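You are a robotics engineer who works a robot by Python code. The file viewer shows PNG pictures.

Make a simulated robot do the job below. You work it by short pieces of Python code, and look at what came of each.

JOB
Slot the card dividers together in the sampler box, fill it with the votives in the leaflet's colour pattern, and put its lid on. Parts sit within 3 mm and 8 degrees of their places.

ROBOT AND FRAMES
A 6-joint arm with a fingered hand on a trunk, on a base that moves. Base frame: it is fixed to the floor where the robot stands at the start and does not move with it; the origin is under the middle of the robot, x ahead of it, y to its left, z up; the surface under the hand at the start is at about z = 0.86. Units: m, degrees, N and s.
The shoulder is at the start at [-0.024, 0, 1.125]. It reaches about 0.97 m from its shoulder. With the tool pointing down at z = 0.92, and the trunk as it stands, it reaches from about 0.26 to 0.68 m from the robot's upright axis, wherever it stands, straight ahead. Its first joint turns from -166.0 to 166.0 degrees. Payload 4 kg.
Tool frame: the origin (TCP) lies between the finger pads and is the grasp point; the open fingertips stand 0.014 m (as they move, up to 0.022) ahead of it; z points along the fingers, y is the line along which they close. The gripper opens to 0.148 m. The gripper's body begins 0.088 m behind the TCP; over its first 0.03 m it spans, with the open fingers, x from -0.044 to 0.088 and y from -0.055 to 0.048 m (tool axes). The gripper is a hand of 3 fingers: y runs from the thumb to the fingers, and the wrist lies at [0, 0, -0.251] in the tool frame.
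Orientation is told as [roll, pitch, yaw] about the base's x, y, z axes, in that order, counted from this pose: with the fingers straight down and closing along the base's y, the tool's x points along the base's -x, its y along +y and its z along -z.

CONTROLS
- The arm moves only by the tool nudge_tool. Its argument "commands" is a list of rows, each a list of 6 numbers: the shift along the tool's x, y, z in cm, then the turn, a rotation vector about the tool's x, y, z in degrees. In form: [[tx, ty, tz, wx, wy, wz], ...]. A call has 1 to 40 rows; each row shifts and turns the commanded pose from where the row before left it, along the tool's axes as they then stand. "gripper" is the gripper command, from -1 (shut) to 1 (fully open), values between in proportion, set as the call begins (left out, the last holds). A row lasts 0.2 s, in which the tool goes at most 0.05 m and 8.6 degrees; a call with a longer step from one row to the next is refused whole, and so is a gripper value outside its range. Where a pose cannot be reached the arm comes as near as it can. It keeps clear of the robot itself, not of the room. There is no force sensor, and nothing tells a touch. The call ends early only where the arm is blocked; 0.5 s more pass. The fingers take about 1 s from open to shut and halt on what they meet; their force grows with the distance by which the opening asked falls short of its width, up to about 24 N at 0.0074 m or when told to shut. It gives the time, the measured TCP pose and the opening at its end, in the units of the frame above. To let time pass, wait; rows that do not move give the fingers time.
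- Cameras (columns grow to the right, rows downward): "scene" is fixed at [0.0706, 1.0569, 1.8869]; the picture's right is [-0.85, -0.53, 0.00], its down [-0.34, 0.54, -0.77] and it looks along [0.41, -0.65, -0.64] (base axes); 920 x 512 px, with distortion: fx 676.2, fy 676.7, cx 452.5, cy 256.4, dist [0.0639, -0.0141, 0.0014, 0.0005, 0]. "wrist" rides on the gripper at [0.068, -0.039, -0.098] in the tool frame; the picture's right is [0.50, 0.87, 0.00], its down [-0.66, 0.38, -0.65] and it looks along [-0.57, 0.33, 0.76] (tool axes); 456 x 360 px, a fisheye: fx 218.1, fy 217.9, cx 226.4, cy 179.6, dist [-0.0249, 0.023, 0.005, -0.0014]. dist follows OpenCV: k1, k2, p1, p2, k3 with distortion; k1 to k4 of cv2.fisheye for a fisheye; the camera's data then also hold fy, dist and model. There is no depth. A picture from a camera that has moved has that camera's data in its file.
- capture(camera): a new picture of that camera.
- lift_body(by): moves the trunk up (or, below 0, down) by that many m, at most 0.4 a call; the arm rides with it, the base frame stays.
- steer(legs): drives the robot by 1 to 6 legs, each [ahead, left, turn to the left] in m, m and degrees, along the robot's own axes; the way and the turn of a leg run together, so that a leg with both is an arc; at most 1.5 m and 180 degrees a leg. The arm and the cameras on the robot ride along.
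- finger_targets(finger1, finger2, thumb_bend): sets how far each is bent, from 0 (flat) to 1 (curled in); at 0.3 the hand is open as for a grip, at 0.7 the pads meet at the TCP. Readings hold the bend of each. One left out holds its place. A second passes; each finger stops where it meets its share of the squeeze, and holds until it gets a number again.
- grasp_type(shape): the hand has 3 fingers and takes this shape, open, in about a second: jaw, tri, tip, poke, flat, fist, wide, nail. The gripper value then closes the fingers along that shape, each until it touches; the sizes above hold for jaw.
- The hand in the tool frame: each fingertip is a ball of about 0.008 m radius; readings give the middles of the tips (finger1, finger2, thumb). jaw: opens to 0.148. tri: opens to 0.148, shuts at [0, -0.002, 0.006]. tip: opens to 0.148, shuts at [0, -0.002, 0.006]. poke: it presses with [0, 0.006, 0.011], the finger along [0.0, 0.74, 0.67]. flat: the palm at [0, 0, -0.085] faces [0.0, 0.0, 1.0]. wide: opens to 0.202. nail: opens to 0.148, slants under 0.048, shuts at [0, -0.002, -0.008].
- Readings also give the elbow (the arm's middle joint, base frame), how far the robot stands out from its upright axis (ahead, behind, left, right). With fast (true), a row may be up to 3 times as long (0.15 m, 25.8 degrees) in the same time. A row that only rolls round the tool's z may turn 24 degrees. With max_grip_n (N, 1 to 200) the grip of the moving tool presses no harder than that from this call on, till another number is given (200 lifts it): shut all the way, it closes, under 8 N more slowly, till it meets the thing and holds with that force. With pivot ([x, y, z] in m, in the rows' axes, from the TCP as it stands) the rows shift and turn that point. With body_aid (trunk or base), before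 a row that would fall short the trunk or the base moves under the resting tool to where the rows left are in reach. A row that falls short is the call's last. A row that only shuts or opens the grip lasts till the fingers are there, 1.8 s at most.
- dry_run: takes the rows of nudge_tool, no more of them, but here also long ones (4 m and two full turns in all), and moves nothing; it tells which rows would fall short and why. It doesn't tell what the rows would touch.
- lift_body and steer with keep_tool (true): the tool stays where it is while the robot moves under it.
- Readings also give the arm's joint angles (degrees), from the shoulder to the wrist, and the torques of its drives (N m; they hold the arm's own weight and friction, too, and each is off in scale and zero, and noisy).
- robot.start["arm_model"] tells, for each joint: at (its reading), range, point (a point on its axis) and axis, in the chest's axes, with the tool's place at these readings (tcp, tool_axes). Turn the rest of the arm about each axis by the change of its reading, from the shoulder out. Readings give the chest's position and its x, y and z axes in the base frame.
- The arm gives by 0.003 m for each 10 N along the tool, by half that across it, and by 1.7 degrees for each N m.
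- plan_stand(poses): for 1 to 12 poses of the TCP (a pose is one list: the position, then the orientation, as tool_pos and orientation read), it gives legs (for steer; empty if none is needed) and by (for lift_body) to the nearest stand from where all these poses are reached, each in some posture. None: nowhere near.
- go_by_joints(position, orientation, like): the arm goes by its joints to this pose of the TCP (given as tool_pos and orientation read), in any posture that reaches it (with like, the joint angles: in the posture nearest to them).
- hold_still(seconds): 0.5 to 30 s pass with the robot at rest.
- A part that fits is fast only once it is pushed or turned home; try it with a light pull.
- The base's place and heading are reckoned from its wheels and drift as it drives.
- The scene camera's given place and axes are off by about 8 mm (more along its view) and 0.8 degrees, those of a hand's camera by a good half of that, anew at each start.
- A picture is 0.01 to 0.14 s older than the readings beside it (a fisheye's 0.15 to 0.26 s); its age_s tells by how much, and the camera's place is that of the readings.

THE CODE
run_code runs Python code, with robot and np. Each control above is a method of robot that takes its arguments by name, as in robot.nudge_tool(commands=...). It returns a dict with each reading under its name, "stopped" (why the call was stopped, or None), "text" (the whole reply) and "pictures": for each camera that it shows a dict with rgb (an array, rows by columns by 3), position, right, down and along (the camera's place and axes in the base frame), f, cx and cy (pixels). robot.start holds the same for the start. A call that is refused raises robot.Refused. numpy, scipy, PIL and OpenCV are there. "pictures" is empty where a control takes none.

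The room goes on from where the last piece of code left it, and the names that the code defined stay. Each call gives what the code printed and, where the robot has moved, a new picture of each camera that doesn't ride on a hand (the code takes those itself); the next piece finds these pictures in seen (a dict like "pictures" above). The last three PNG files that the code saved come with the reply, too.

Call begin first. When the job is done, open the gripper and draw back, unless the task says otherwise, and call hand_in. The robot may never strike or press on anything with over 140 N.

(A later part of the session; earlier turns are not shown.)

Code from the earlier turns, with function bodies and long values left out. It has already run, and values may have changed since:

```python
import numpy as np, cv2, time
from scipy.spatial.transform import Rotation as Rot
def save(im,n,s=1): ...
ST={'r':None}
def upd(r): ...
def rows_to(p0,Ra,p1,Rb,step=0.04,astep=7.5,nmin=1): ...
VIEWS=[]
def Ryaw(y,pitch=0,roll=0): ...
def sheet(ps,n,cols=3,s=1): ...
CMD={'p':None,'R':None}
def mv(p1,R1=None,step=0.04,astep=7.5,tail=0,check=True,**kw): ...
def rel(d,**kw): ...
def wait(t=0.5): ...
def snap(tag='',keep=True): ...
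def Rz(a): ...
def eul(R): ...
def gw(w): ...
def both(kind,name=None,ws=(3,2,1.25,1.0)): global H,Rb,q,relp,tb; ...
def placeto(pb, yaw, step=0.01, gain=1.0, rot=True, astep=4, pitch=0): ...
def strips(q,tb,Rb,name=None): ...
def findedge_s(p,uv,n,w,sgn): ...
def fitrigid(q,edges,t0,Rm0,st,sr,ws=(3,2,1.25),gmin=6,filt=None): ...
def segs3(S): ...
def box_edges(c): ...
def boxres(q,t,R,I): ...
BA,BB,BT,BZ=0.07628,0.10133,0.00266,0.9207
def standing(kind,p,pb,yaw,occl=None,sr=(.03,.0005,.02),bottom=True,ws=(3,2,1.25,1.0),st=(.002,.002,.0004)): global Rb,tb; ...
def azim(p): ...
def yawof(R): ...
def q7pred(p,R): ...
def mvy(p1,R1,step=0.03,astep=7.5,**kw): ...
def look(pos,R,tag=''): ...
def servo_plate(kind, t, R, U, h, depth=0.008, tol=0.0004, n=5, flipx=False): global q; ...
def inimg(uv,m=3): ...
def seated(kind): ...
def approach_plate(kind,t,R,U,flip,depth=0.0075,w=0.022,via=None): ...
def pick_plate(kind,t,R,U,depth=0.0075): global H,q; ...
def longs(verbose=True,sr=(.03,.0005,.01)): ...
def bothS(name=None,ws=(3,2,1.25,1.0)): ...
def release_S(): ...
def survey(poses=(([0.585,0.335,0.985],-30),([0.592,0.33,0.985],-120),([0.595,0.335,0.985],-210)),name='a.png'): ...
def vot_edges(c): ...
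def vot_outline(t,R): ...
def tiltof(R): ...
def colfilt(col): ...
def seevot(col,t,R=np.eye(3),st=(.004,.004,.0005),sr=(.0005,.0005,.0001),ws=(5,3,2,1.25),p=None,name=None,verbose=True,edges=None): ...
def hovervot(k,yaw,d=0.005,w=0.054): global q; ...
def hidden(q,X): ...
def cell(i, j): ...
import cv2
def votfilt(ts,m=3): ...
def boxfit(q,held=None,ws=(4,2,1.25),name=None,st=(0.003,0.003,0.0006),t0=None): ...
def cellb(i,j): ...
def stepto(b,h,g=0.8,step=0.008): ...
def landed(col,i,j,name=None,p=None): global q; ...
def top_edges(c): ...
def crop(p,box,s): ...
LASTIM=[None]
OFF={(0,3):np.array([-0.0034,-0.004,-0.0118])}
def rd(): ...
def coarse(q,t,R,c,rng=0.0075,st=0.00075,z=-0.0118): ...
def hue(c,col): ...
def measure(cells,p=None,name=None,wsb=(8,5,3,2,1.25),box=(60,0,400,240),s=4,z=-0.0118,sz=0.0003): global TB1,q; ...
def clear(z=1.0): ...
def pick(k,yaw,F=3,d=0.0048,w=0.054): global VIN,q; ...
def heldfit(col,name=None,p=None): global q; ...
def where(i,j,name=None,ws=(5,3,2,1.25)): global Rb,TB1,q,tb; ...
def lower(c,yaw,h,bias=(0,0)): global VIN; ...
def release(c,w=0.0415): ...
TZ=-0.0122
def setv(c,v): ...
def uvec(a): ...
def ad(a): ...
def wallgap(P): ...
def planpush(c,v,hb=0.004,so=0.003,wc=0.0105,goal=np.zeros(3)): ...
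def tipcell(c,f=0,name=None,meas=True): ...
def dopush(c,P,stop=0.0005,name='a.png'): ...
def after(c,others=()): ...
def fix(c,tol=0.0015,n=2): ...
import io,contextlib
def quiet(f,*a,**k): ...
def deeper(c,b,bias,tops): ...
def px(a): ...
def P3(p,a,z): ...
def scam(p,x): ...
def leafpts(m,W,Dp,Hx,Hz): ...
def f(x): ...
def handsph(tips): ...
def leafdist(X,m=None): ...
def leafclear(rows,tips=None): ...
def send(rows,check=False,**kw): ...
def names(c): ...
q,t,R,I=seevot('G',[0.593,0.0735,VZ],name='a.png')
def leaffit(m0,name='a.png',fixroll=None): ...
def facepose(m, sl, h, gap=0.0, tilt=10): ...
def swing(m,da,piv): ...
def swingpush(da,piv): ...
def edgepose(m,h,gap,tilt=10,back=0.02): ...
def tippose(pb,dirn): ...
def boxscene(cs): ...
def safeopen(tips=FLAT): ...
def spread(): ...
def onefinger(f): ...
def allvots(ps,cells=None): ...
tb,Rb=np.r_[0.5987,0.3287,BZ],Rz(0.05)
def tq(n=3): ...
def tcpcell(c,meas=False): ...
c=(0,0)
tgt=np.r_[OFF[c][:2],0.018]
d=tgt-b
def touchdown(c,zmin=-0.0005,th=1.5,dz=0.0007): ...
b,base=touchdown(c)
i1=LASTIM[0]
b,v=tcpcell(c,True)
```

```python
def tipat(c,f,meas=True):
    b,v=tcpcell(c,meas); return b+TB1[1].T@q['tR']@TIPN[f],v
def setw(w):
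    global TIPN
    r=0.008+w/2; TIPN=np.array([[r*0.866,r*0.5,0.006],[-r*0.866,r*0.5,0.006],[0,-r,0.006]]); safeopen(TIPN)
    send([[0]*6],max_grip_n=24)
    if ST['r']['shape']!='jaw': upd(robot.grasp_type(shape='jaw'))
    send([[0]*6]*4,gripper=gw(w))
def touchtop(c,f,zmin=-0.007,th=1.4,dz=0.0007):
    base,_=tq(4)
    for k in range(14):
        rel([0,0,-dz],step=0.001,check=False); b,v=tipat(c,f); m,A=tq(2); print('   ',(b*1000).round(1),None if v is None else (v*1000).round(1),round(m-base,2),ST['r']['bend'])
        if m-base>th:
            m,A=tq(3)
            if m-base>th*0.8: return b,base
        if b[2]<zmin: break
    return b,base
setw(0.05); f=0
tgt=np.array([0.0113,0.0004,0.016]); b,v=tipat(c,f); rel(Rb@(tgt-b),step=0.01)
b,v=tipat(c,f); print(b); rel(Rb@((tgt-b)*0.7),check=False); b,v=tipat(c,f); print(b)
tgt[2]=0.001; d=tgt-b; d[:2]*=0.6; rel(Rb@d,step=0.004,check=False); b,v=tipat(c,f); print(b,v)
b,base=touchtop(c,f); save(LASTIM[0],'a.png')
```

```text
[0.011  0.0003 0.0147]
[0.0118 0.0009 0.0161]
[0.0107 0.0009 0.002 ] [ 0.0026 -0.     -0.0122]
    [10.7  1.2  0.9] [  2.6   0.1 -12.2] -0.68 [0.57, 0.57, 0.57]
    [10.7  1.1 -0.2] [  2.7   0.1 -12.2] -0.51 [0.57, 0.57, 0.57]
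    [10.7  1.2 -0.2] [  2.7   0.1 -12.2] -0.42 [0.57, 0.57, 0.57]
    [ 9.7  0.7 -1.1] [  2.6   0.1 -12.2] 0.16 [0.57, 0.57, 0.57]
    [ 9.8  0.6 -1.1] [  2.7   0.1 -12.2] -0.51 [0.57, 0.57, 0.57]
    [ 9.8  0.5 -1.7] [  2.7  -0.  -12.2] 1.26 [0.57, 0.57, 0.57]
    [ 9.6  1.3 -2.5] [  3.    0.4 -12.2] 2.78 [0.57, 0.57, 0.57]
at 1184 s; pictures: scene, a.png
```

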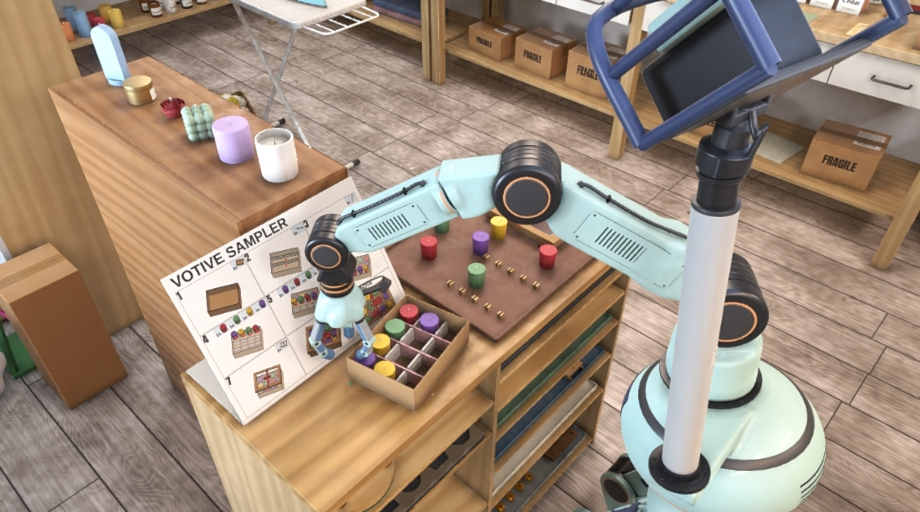

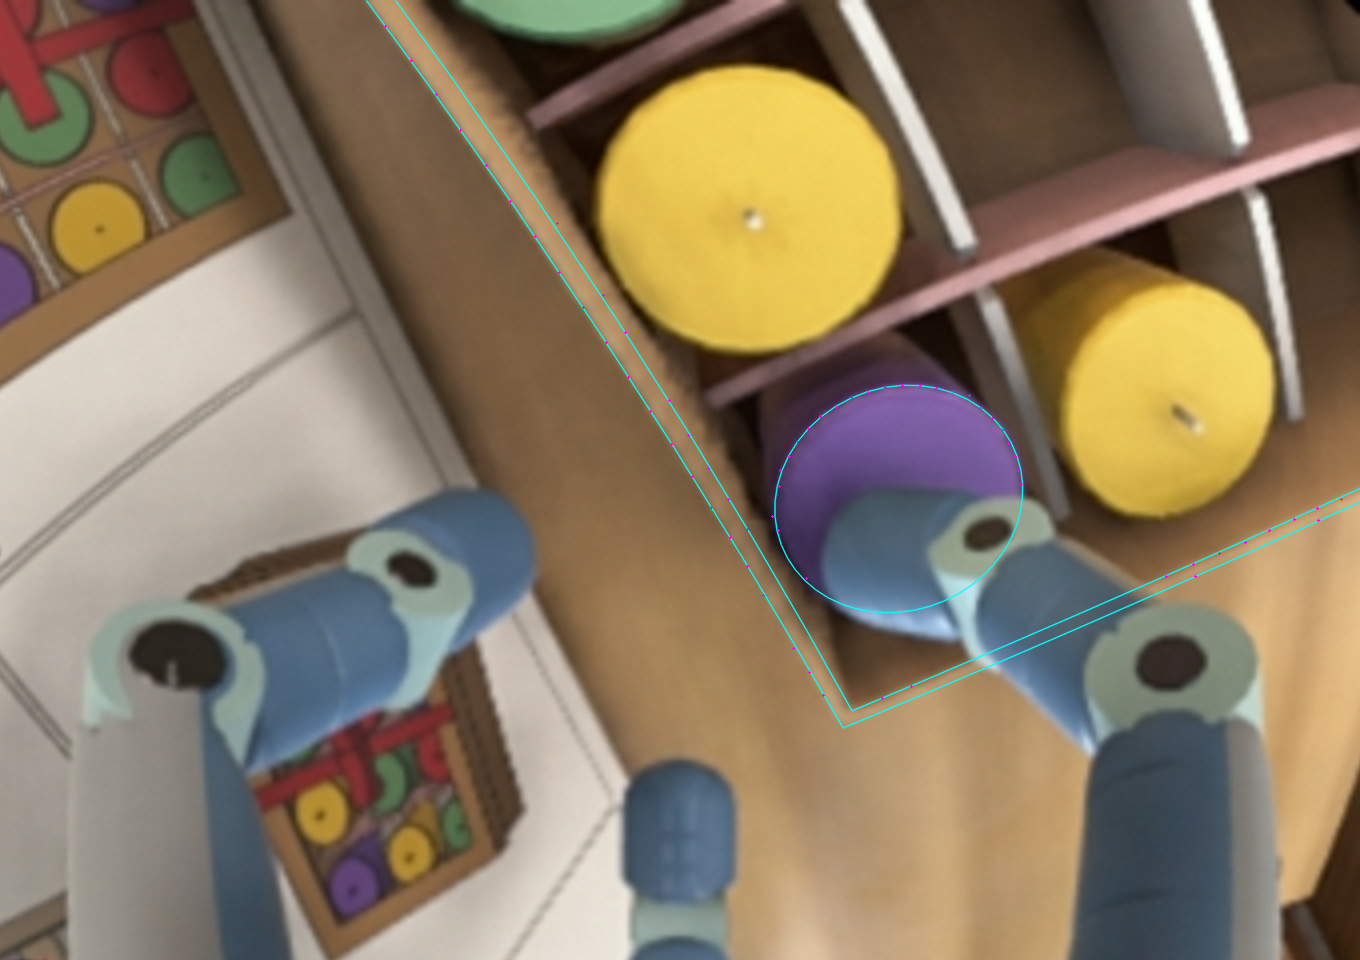

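```python
def dragtop(c,f,base,goal=np.zeros(2),n=7):
    b,v=tipat(c,f); u=np.r_[goal-v[:2],0]; u/=np.linalg.norm(u)
    for k in range(n):
        e=np.r_[goal-v[:2],0]
        if e@u<0.0005: break
        d=e/np.linalg.norm(e)*min(0.0012,np.linalg.norm(e)+0.0002)
        rel(Rb@d,step=0.0006,check=False); b,v=tipat(c,f); print('   ',(b*1000).round(1),(v*1000).round(1),TB1[0].round(4),round(tq(1)[0]-base,2),ST['r']['bend'])
    i1=LASTIM[0]; rel([0,0,0.005],step=0.001,check=False); b,v=tipat(c,f); print('  up',(b*1000).round(1),(v*1000).round(1))
    rel([0,0,0.035],step=0.012,check=False); b,v=tipat(c,f); print('  up',(b*1000).round(1),(v*1000).round(1),TB1[0].round(4)); setv(c,v)
    sheet([cv2.resize(x,None,fx=0.65,fy=0.65) for x in (i1,LASTIM[0])],'a.png',2)
dragtop(c,f,base)
```

```text
[ 9.   0.9 -2.2] [  2.6   0.2 -12.2] [0.5984 0.3308 0.9206] 4.8 [0.57, 0.57, 0.57]
    [ 7.8  1.1 -2.2] [  2.5   0.2 -12.2] [0.5985 0.3303 0.9207] 3.11 [0.56, 0.57, 0.57]
    [ 6.6  0.3 -1.9] [  2.4   0.1 -12.2] [0.5978 0.3299 0.9207] 5.03 [0.56, 0.57, 0.57]
    [ 5.   0.5 -2.2] [  2.3   0.4 -12.3] [0.5976 0.3303 0.9203] 7.36 [0.57, 0.57, 0.57]
    [ 4.9  1.3 -2. ] [  2.2   0.5 -12.2] [0.5975 0.33   0.9203] 6.32 [0.56, 0.57, 0.57]
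    [ 3.9 -0.2 -1.7] [  2.   -0.1 -12.2] [0.5982 0.3308 0.9209] 5.86 [0.56, 0.57, 0.57]
    [ 2.1  0.2 -2.2] [  2.    0.1 -12.2] [0.5979 0.3304 0.9203] 5.58 [0.57, 0.57, 0.57]
  up [2.  0.5 1.4] [  2.   -0.1 -12.2]
  up [ 1.3  0.1 37.3] [  1.8   0.3 -12.2] [0.5984 0.3297 0.9208]
at 1197 s; pictures: scene, a.png
```

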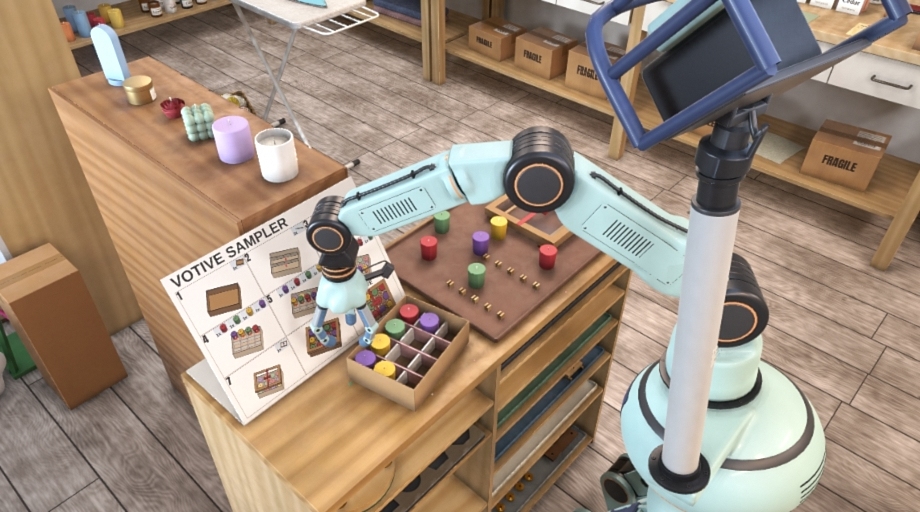

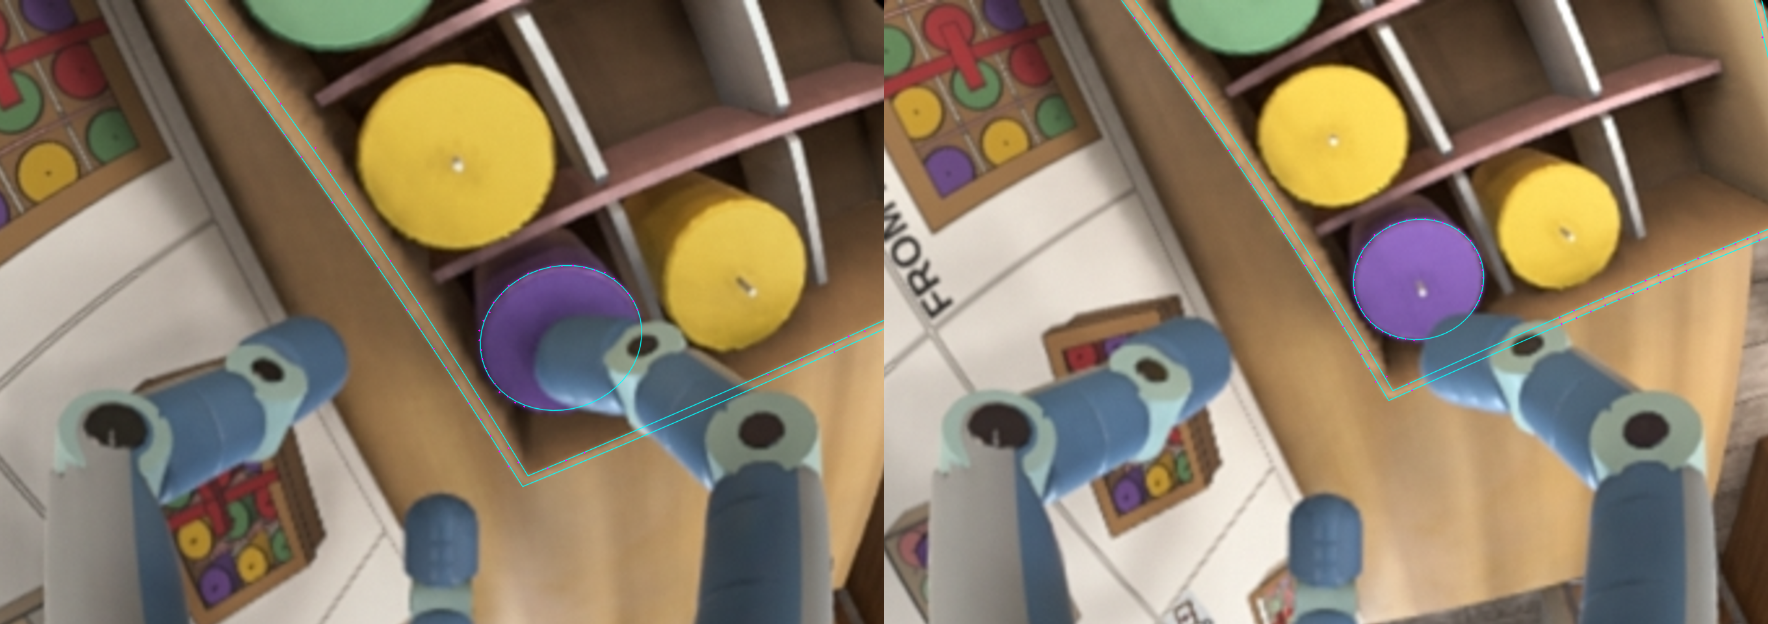

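```python
def padpose(c,pb,dirn,tilt=20):
    R=Rb@Rz(dirn)@Rot.from_euler('y',tilt,degrees=True).as_matrix()@Ryaw(-30)
    return cell(*c)+Rb@np.array(pb)-R@TIPN[1],R
def padfinger():
    global TIPN
    TIPN=np.array([[0.023,0.0133,0.006],[-0.0975,0.0563,-0.0145],[0,-0.0448,0.0055]]); safeopen(TIPN)
    send([[0]*6],max_grip_n=24); upd(robot.finger_targets(finger1=0.6,finger2=0.0,thumb_bend=0.5)); wait(1.5); print(ST['r']['fingertips'])
def paddown(c,pb,dirn):
    pp,RR=padpose(c,[pb[0],pb[1],0.045],dirn); mvy(pp,RR)
    tgt=np.array([pb[0],pb[1],0.014]); b,v=tipat(c,1); print(b,v); rel(Rb@(tgt-b),step=0.01)
    b,v=tipat(c,1); print(b,v); rel(Rb@((tgt-b)*0.7),check=False); b,v=tipat(c,1); print(b,v)
    tgt[2]=-0.0005; d=tgt-b; d[:2]*=0.6; rel(Rb@d,step=0.004,check=False); b,v=tipat(c,1); print(b,v)
    return b,v
c=(0,1); clear(1.0); mv([0.56,0.35,1.0],Ryaw(-30)); padfinger()
b,v=paddown(c,[0.0118,0.0001],0); save(LASTIM[0],'a.png'); save(VIEWS[-1]['rgb'],'b.png',3)
```

```text
[[0.0229, 0.0125, 0.0053], [-0.0984, 0.057, -0.014], [0.0002, -0.0448, 0.0056]]
[ 0.0089 -0.0021  0.0427] [ 0.0034 -0.     -0.0121]
[ 0.0123 -0.0001  0.0127] [ 0.0033 -0.0005 -0.0121]
[ 0.0114 -0.0005  0.0135] [ 0.0033 -0.0002 -0.0121]
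[ 0.0116 -0.0002 -0.0007] [ 0.0031 -0.0003 -0.0121]
at 1209 s; pictures: scene, a.png, b.png
```

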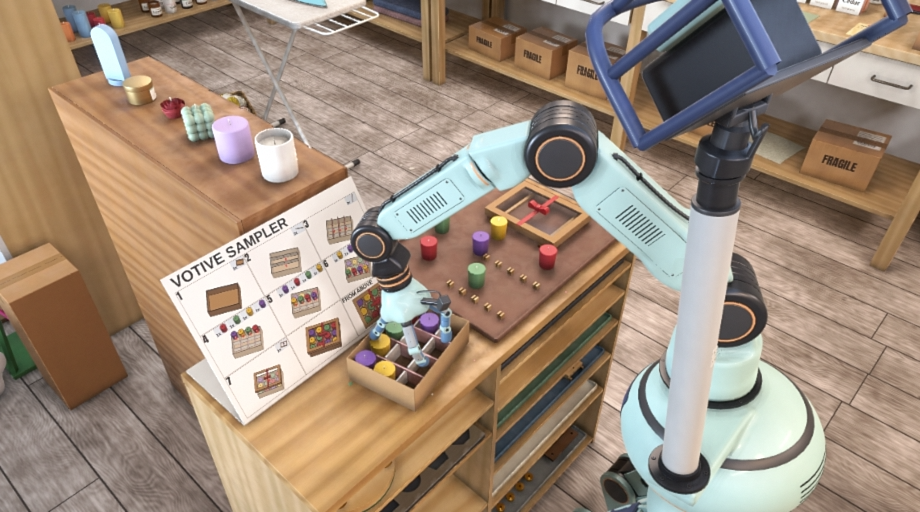

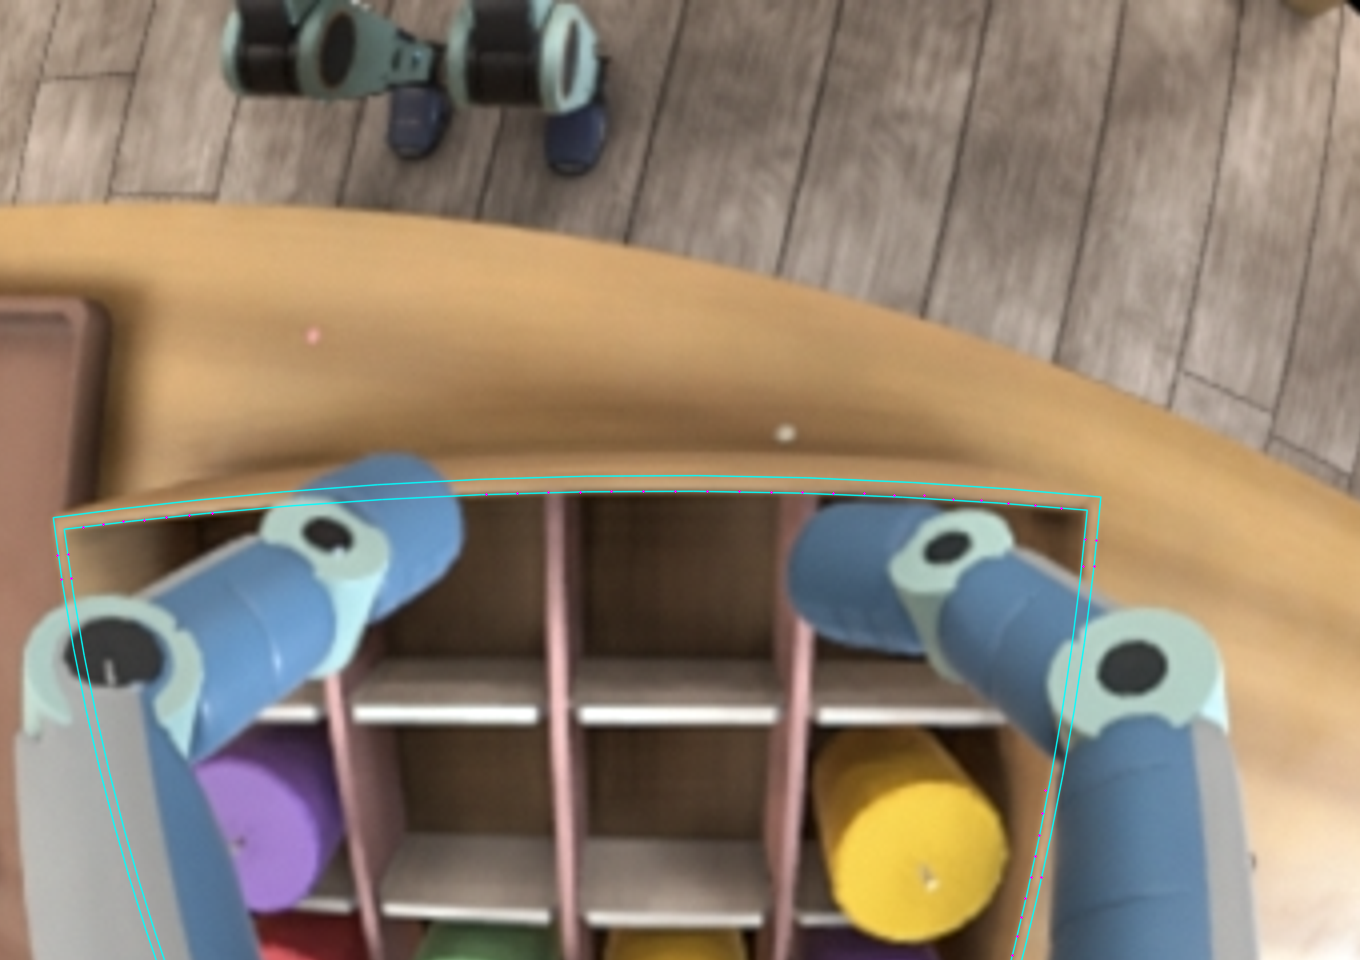

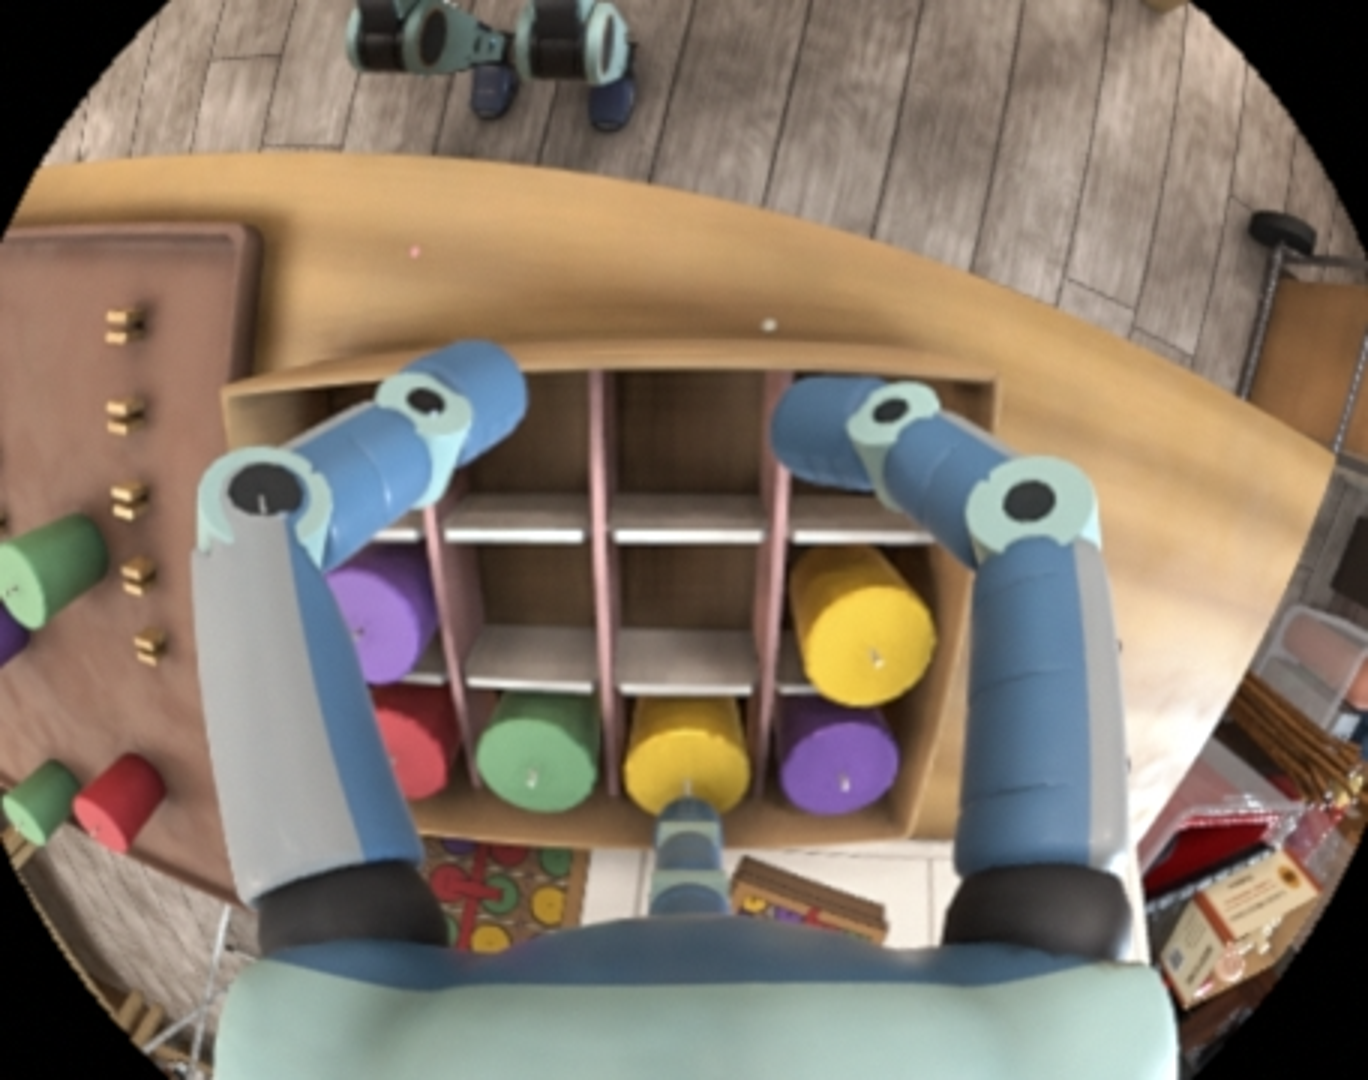

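```python
def padtouch(c,zmin=-0.0058,th=1.2,dz=0.0008):
    base,_=tq(3)
    for k in range(12):
        rel([0,0,-dz],step=0.001,check=False); b,v=tipat(c,1); m,A=tq(2); print('   ',(b*1000).round(1),None if v is None else (v*1000).round(1),round(m-base,2),ST['r']['bend'],ST['r']['fingertips'][1])
        if (m-base>th and b[2]<-0.003) or b[2]<zmin or m-base>3: break
    return b,base
b,base=padtouch(c)
dragtop(c,1,base,n=5)
```

```text
[11.6  0.1 -1.2] [  2.8  -0.  -12.1] -0.06 [0.6, 0.0, 0.5] [-0.0984, 0.057, -0.014]
    [11.   0.6 -1.6] [  3.2  -0.4 -12.1] -0.13 [0.6, 0.0, 0.5] [-0.0984, 0.057, -0.014]
    [11.1  1.  -3. ] [  2.6   0.  -12.1] 0.69 [0.6, 0.03, 0.5] [-0.0957, 0.0551, -0.0124]
    [11.   1.  -3.1] [  2.8  -0.5 -12.1] 1.04 [0.6, 0.03, 0.5] [-0.0955, 0.0566, -0.013]
    [10.7  1.1 -3.9] [  1.5   0.5 -12.2] 0.92 [0.6, 0.0, 0.5] [-0.0994, 0.0577, -0.016]
    [11.7  0.1 -3.3] [  0.5  -0.  -12.2] 2.97 [0.6, 0.0, 0.5] [-0.0947, 0.0632, -0.0145]
    [12.2  1.2 -3.4] [ -2.3   2.4 -12.1] [0.5986 0.3305 0.9203] 4.71 [0.6, 0.0, 0.5]
    [12.6 -0.4 -3.9] [  4.8   4.1 -12.1] [0.5987 0.3306 0.921 ] 1.97 [0.6, 0.0, 0.5]
  up [12.3  0.1  0.3] [  2.5   2.4 -12.1]
  up [12.5  0.3 34.4] [  3.    2.5 -12.1] [0.5992 0.3293 0.9198]
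at 1234 s; pictures: scene, a.png
```

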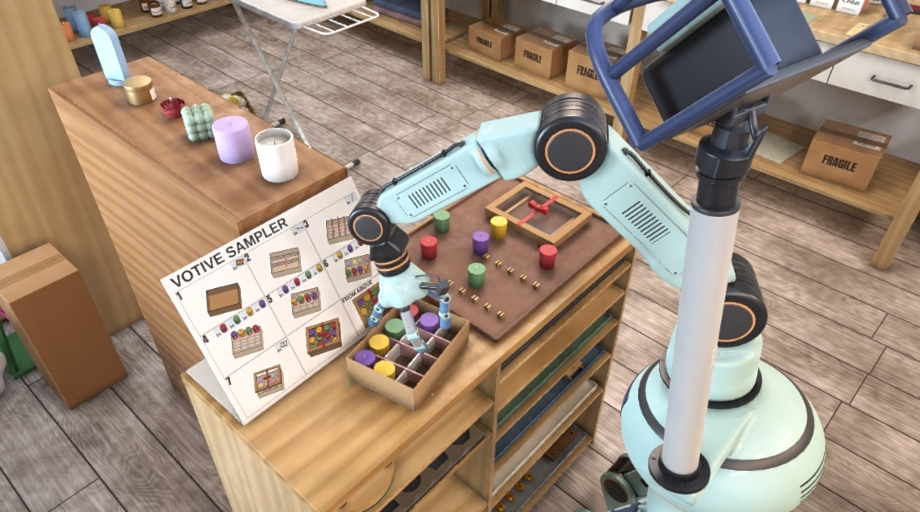

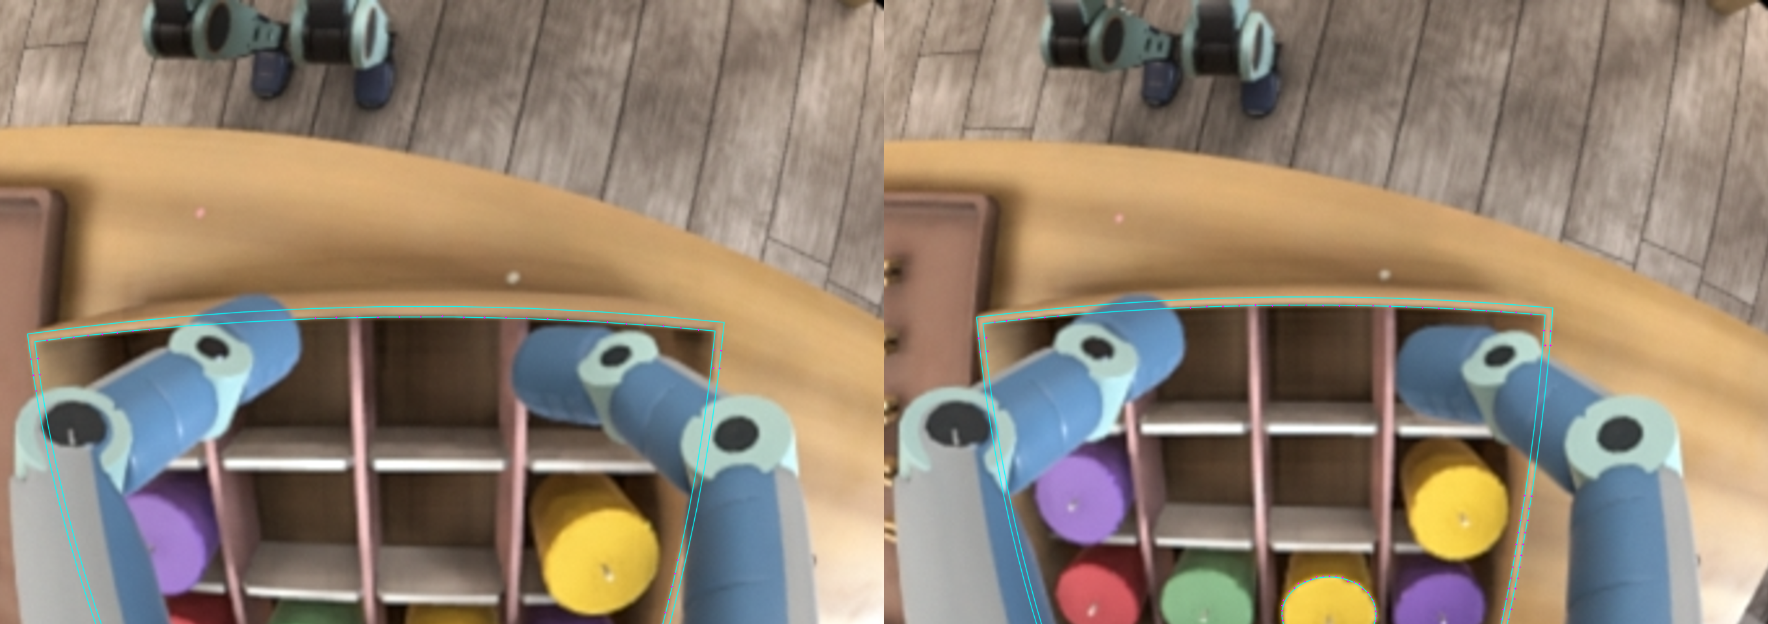

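```python
rel([0,0,0.02],step=0.01)
for bd in (0.0,0.15,0.22):
    upd(robot.finger_targets(finger2=bd)); L=[]
    for k in range(4): wait(0.5); L.append(ST['r']['fingertips'][1])
    print(bd,ST['r']['bend'],np.round(np.array(L)*1000,1).tolist())
print(ST['r']['text'])
save(snap('F')['rgb'],'a.png',2); save(crop(robot.capture(camera='scene')['pictures']['scene'],(320,240,500,400),6),'b.png')
```

```text
0.0 [0.6, 0.04, 0.5] [[-96.5, 55.0, -12.8], [-96.5, 55.0, -12.8], [-96.5, 55.0, -12.8], [-96.5, 55.0, -12.8]]
0.15 [0.6, 0.15, 0.5] [[-86.4, 48.7, -3.0], [-86.4, 48.7, -3.0], [-86.4, 48.7, -3.0], [-86.4, 48.7, -3.0]]
0.22 [0.6, 0.22, 0.5] [[-78.1, 46.9, 1.2], [-78.1, 46.9, 1.2], [-78.1, 46.9, 1.2], [-78.1, 46.9, 1.2]]
clock: 1243.8
tool_pos: [0.5526, 0.3547, 1.0009]
orientation: [-10.4, 17.3, -31.3]
gripper_width: 0.0478
shape: fingers
bend: [0.6, 0.22, 0.5]
fingertips: [[0.0228, 0.014, 0.0058], [-0.0781, 0.0469, 0.0012], [0.0002, -0.0448, 0.0056]]
joint angles: [-33.0, 32.0, 0.0, 85.0, 3.4, 75.2, -39.6]
joint torques: [-1.64, -19.66, -1.0, -5.89, 0.09, 0.34, 0.08]
elbow: [0.3553, 0.2314, 1.3958]
trunk travel left (down, up): [-0.275, 0.042]
robot x, y, heading: [0.1275, 0.1475, -11.1]
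stands out: [0.525, 0.278, 0.358, 0.26]
chest position: [0.0743, 0.1585, 1.1307]
chest axes: [[0.9724, -0.1922, -0.1322], [0.1939, 0.981, 0.0], [0.1297, -0.0256, 0.9912]]
at 1244 s; pictures: scene, a.png, b.png
```

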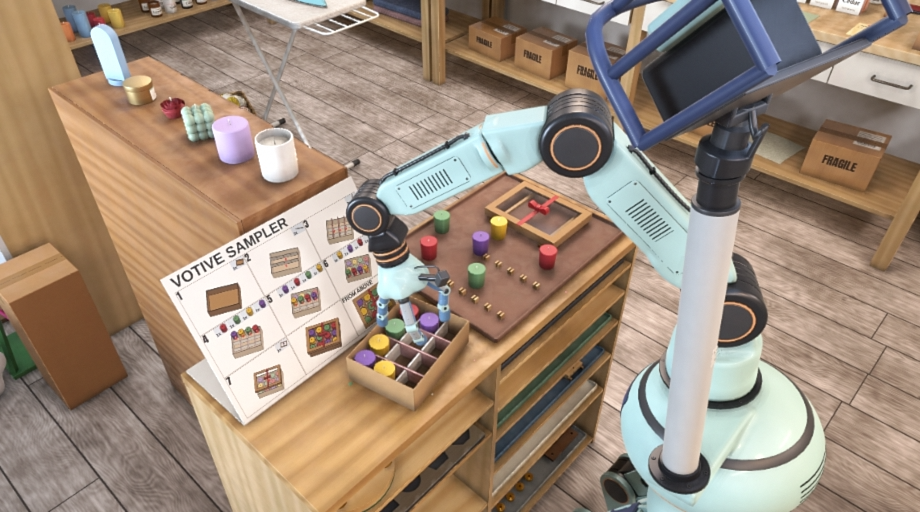

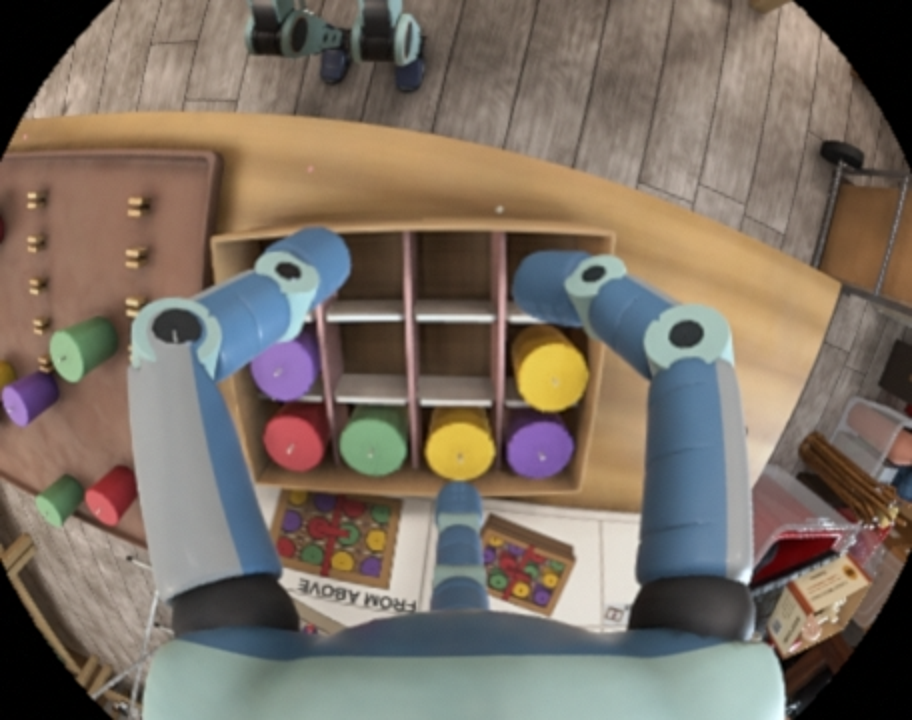

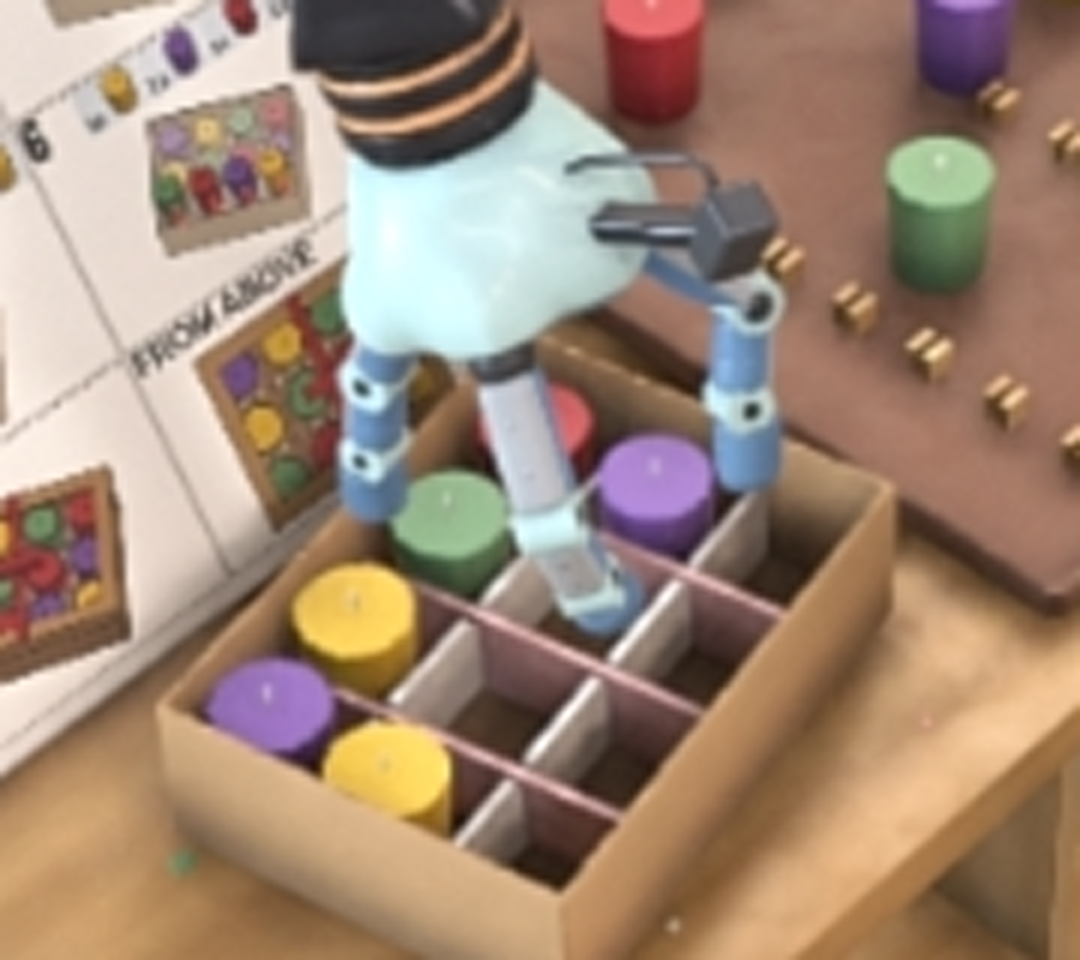

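```python
def padfinger():
    global TIPN
    TIPN=np.array([[0.023,0.0133,0.006],[-0.0859,0.0496,-0.003],[0,-0.0448,0.0055]]); safeopen(TIPN)
    send([[0]*6],max_grip_n=24); upd(robot.finger_targets(finger1=0.6,finger2=0.15,thumb_bend=0.5)); wait(1.5); print(ST['r']['fingertips'])
def padpose(c,pb,dirn,tilt=15):
    R=Rb@Rz(dirn)@Rot.from_euler('y',tilt,degrees=True).as_matrix()@Ryaw(-30)
    return cell(*c)+Rb@np.array(pb)-R@TIPN[1],R
def padspot(c,v,rr=0.011,wc=0.0118):
    u=np.r_[v[:2],0]/np.hypot(*v[:2]); P=cellb(*c)+np.r_[v[:2],0]+u*rr
    P[0]=np.clip(P[0],-0.0736+wc,0.0736-wc); P[1]=np.clip(P[1],-0.0986+wc,0.0986-wc); return P-cellb(*c)
def strokes(c,zc=-0.0034,n=5,tol=0.001):
    b,v=tipat(c,1)
    for k in range(n):
        if np.hypot(*v[:2])<tol: break
        tgt=padspot(c,v); tgt[2]=max(b[2],0.0)
        if np.hypot(*(tgt-b)[:2])>0.0012: rel(Rb@((tgt-b)*0.8),step=0.003,check=False); b,v=tipat(c,1)
        if b[2]>0.001: rel([0,0,-0.0003-b[2]],step=0.003,check=False); b,v=tipat(c,1)
        rel([0,0,zc-b[2]],step=0.001,check=False); b1,v1=tipat(c,1); T1=ST['r']['fingertips'][1]
        d=-np.r_[v[:2],0]; d*=min(1,0.004/np.linalg.norm(d))
        rel(Rb@d,step=0.001,check=False); b2,v2=tipat(c,1); T2=ST['r']['fingertips'][1]
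        rel([0,0,0.004],step=0.001,check=False); b,v3=tipat(c,1); got=(v3-v)[:2]@d[:2]/(d@d)
        print('zc %.1f'%(zc*1000),'ball',(b1*1000).round(1),(b2*1000).round(1),'vot',*[(x[:2]*1000).round(1) for x in (v,v1,v2,v3)],'gain %.2f'%got,T1,T2)
        v=v3
        if got<0.3: zc-=0.0006
    setv(c,v); return zc
padfinger()
b,v=paddown(c,padspot(c,OFF[c]),0)
zc=strokes(c,n=4); save(crop(VIEWS[-1],(100,150,356,320),5),'a.png')
```

```text
[[0.0228, 0.014, 0.0058], [-0.0859, 0.0498, -0.0029], [0.0002, -0.0448, 0.0056]]
[0.0079 0.009  0.0405] [ 0.0031  0.0023 -0.0121]
[0.0098 0.0087 0.0145] [ 0.0029  0.0022 -0.0121]
[0.0106 0.009  0.0146] [ 0.0032  0.0022 -0.0121]
[ 0.0116  0.0095 -0.0009] [ 0.0027  0.0021 -0.0121]
zc -3.4 ball [11.6  9.4 -3.3] [ 8.5  7.6 -3.1] vot [2.7 2.1] [2.7 2. ] [2.6 2.2] [2.6 2.4] gain -0.03 [-0.0859, 0.0498, -0.0029] [-0.0856, 0.0495, -0.0029]
zc -4.0 ball [10.7  9.7 -3.6] [ 8.5  7.3 -3.9] vot [2.7 2. ] [2.6 2.1] [2.4 2.1] [2.3 2.1] gain 0.08 [-0.0865, 0.0502, -0.0037] [-0.0858, 0.0486, -0.0024]
zc -4.6 ball [10.3  8.8 -4.7] [ 7.9  6.7 -3.6] vot [2.6 2. ] [2.8 2. ] [-2.5  3.1] [-2.9  3.8] gain 1.01 [-0.0867, 0.0498, -0.0041] [-0.0832, 0.0505, -0.0015]
zc -4.6 ball [-7.2 11.  -4.4] [-3.3  8.  -3.7] vot [-3.1  3.8] [-3.2  3.8] [-5.5  4.5] [-2.6  2.9] gain 0.25 [-0.0873, 0.0498, -0.0043] [-0.0848, 0.0494, -0.003]
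at 1278 s; pictures: scene, a.png
```

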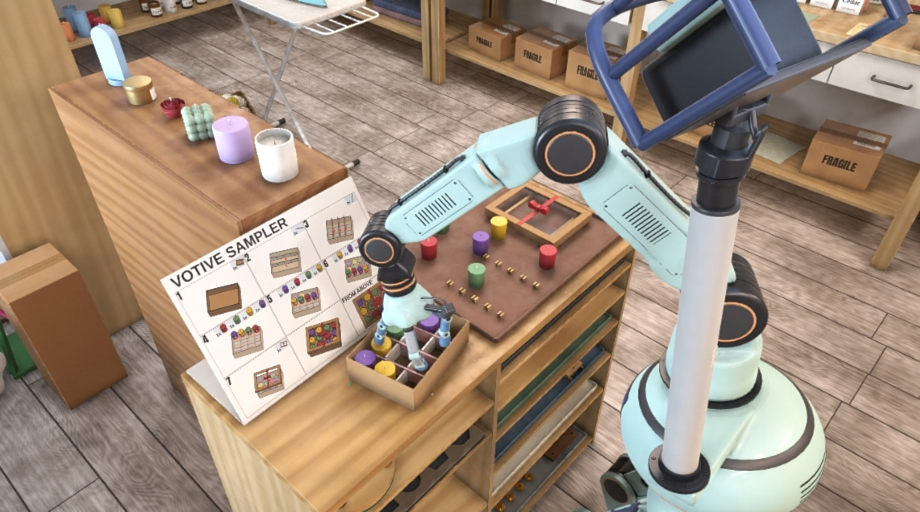

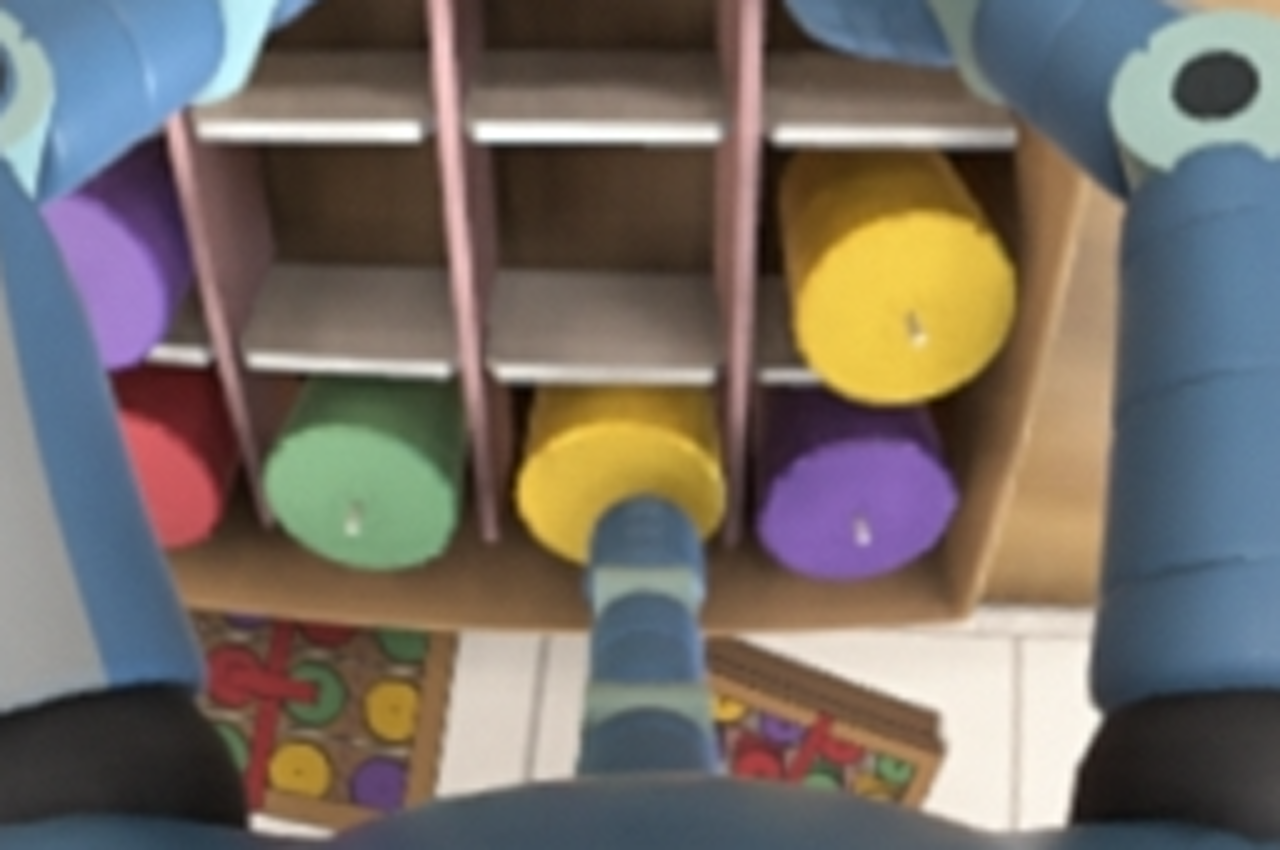

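```python
def strokes(c,zc=-0.004,n=5,tol=0.001,smax=0.003,done=None):
    b,v=tipat(c,1)
    for k in range(n):
        if np.hypot(*v[:2])<tol or (done and done(v)): break
        tgt=padspot(c,v); tgt[2]=max(b[2],0.0)
        if np.hypot(*(tgt-b)[:2])>0.0012: rel(Rb@((tgt-b)*0.8),step=0.003,check=False); b,v=tipat(c,1)
        if b[2]>0.001: rel([0,0,-0.0003-b[2]],step=0.003,check=False); b,v=tipat(c,1)
        d=-np.r_[v[:2],0]; d*=min(1,smax/np.linalg.norm(d)); R=CMD['R']
        rows=rows_to(CMD['p'],R,CMD['p']+[0,0,zc-b[2]],R,0.0015,5)+[[0]*6]+rows_to(CMD['p'],R,CMD['p']+Rb@d,R,0.001,5)+[[0]*6]+rows_to(CMD['p'],R,CMD['p']+[0,0,0.004],R,0.002,5)
        send(rows); b,v3=tipat(c,1); got=(v3-v)[:2]@d[:2]/(d@d)
        print('zc %.1f'%(zc*1000),'ball',(b*1000).round(1),'vot',*[(x[:2]*1000).round(1) for x in (v,v3)],'gain %.2f'%got,ST['r']['fingertips'][1])
        v=v3
        if got<0.3: zc-=0.0005
    setv(c,v); return zc
def pushable(c):
    def g(v):
        P=planpush(c,v); return P is not None and abs(P['da'])<20
    return g
rel([0,0,0.045],step=0.012,check=False); c=(1,0)
b,v=paddown(c,padspot(c,OFF[c]),40)
zc=strokes(c,n=6,done=pushable(c)); rel([0,0,0.045],step=0.012,check=False); b,v=tipat(c,1); print(v); setv(c,v); save(crop(VIEWS[-1],(60,100,400,320),4),'a.png')
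```

```text
[0.0099 0.0063 0.041 ] [ 0.0038  0.0029 -0.0121]
[0.0149 0.0078 0.0139] [ 0.0038  0.0027 -0.0121]
[0.0148 0.0078 0.014 ] [ 0.0037  0.0028 -0.0121]
[ 0.0151  0.0075 -0.0009] [ 0.0032  0.0024 -0.0122]
zc -4.0 ball [ 9.9  6.9 -1.1] vot [3.6 2.3] [3.2 2.3] gain 0.10 [-0.0862, 0.0491, -0.0038]
zc -4.5 ball [ 9.2  6.3 -1. ] vot [3.1 2.3] [3.2 2.3] gain -0.02 [-0.0857, 0.0496, -0.0043]
zc -5.0 ball [ 9.1  5.9 -0.4] vot [3.1 2.4] [3.3 2.2] gain -0.01 [-0.0859, 0.0487, -0.0029]
zc -5.5 ball [ 9.3  6.7 -1.1] vot [3.2 2.3] [3.2 2.1] gain 0.07 [-0.0849, 0.0482, -0.0023]
zc -6.0 ball [ 9.1  6.  -2.4] vot [3.2 2.3] [3.3 2.1] gain 0.04 [-0.0862, 0.0497, -0.0047]
zc -6.5 ball [ 9.1  5.8 -2.2] vot [3.2 2.3] [2.4 1.8] gain 0.33 [-0.0861, 0.0491, -0.0027]
[ 0.0028  0.0022 -0.0121]
at 1312 s; pictures: scene, a.png
```

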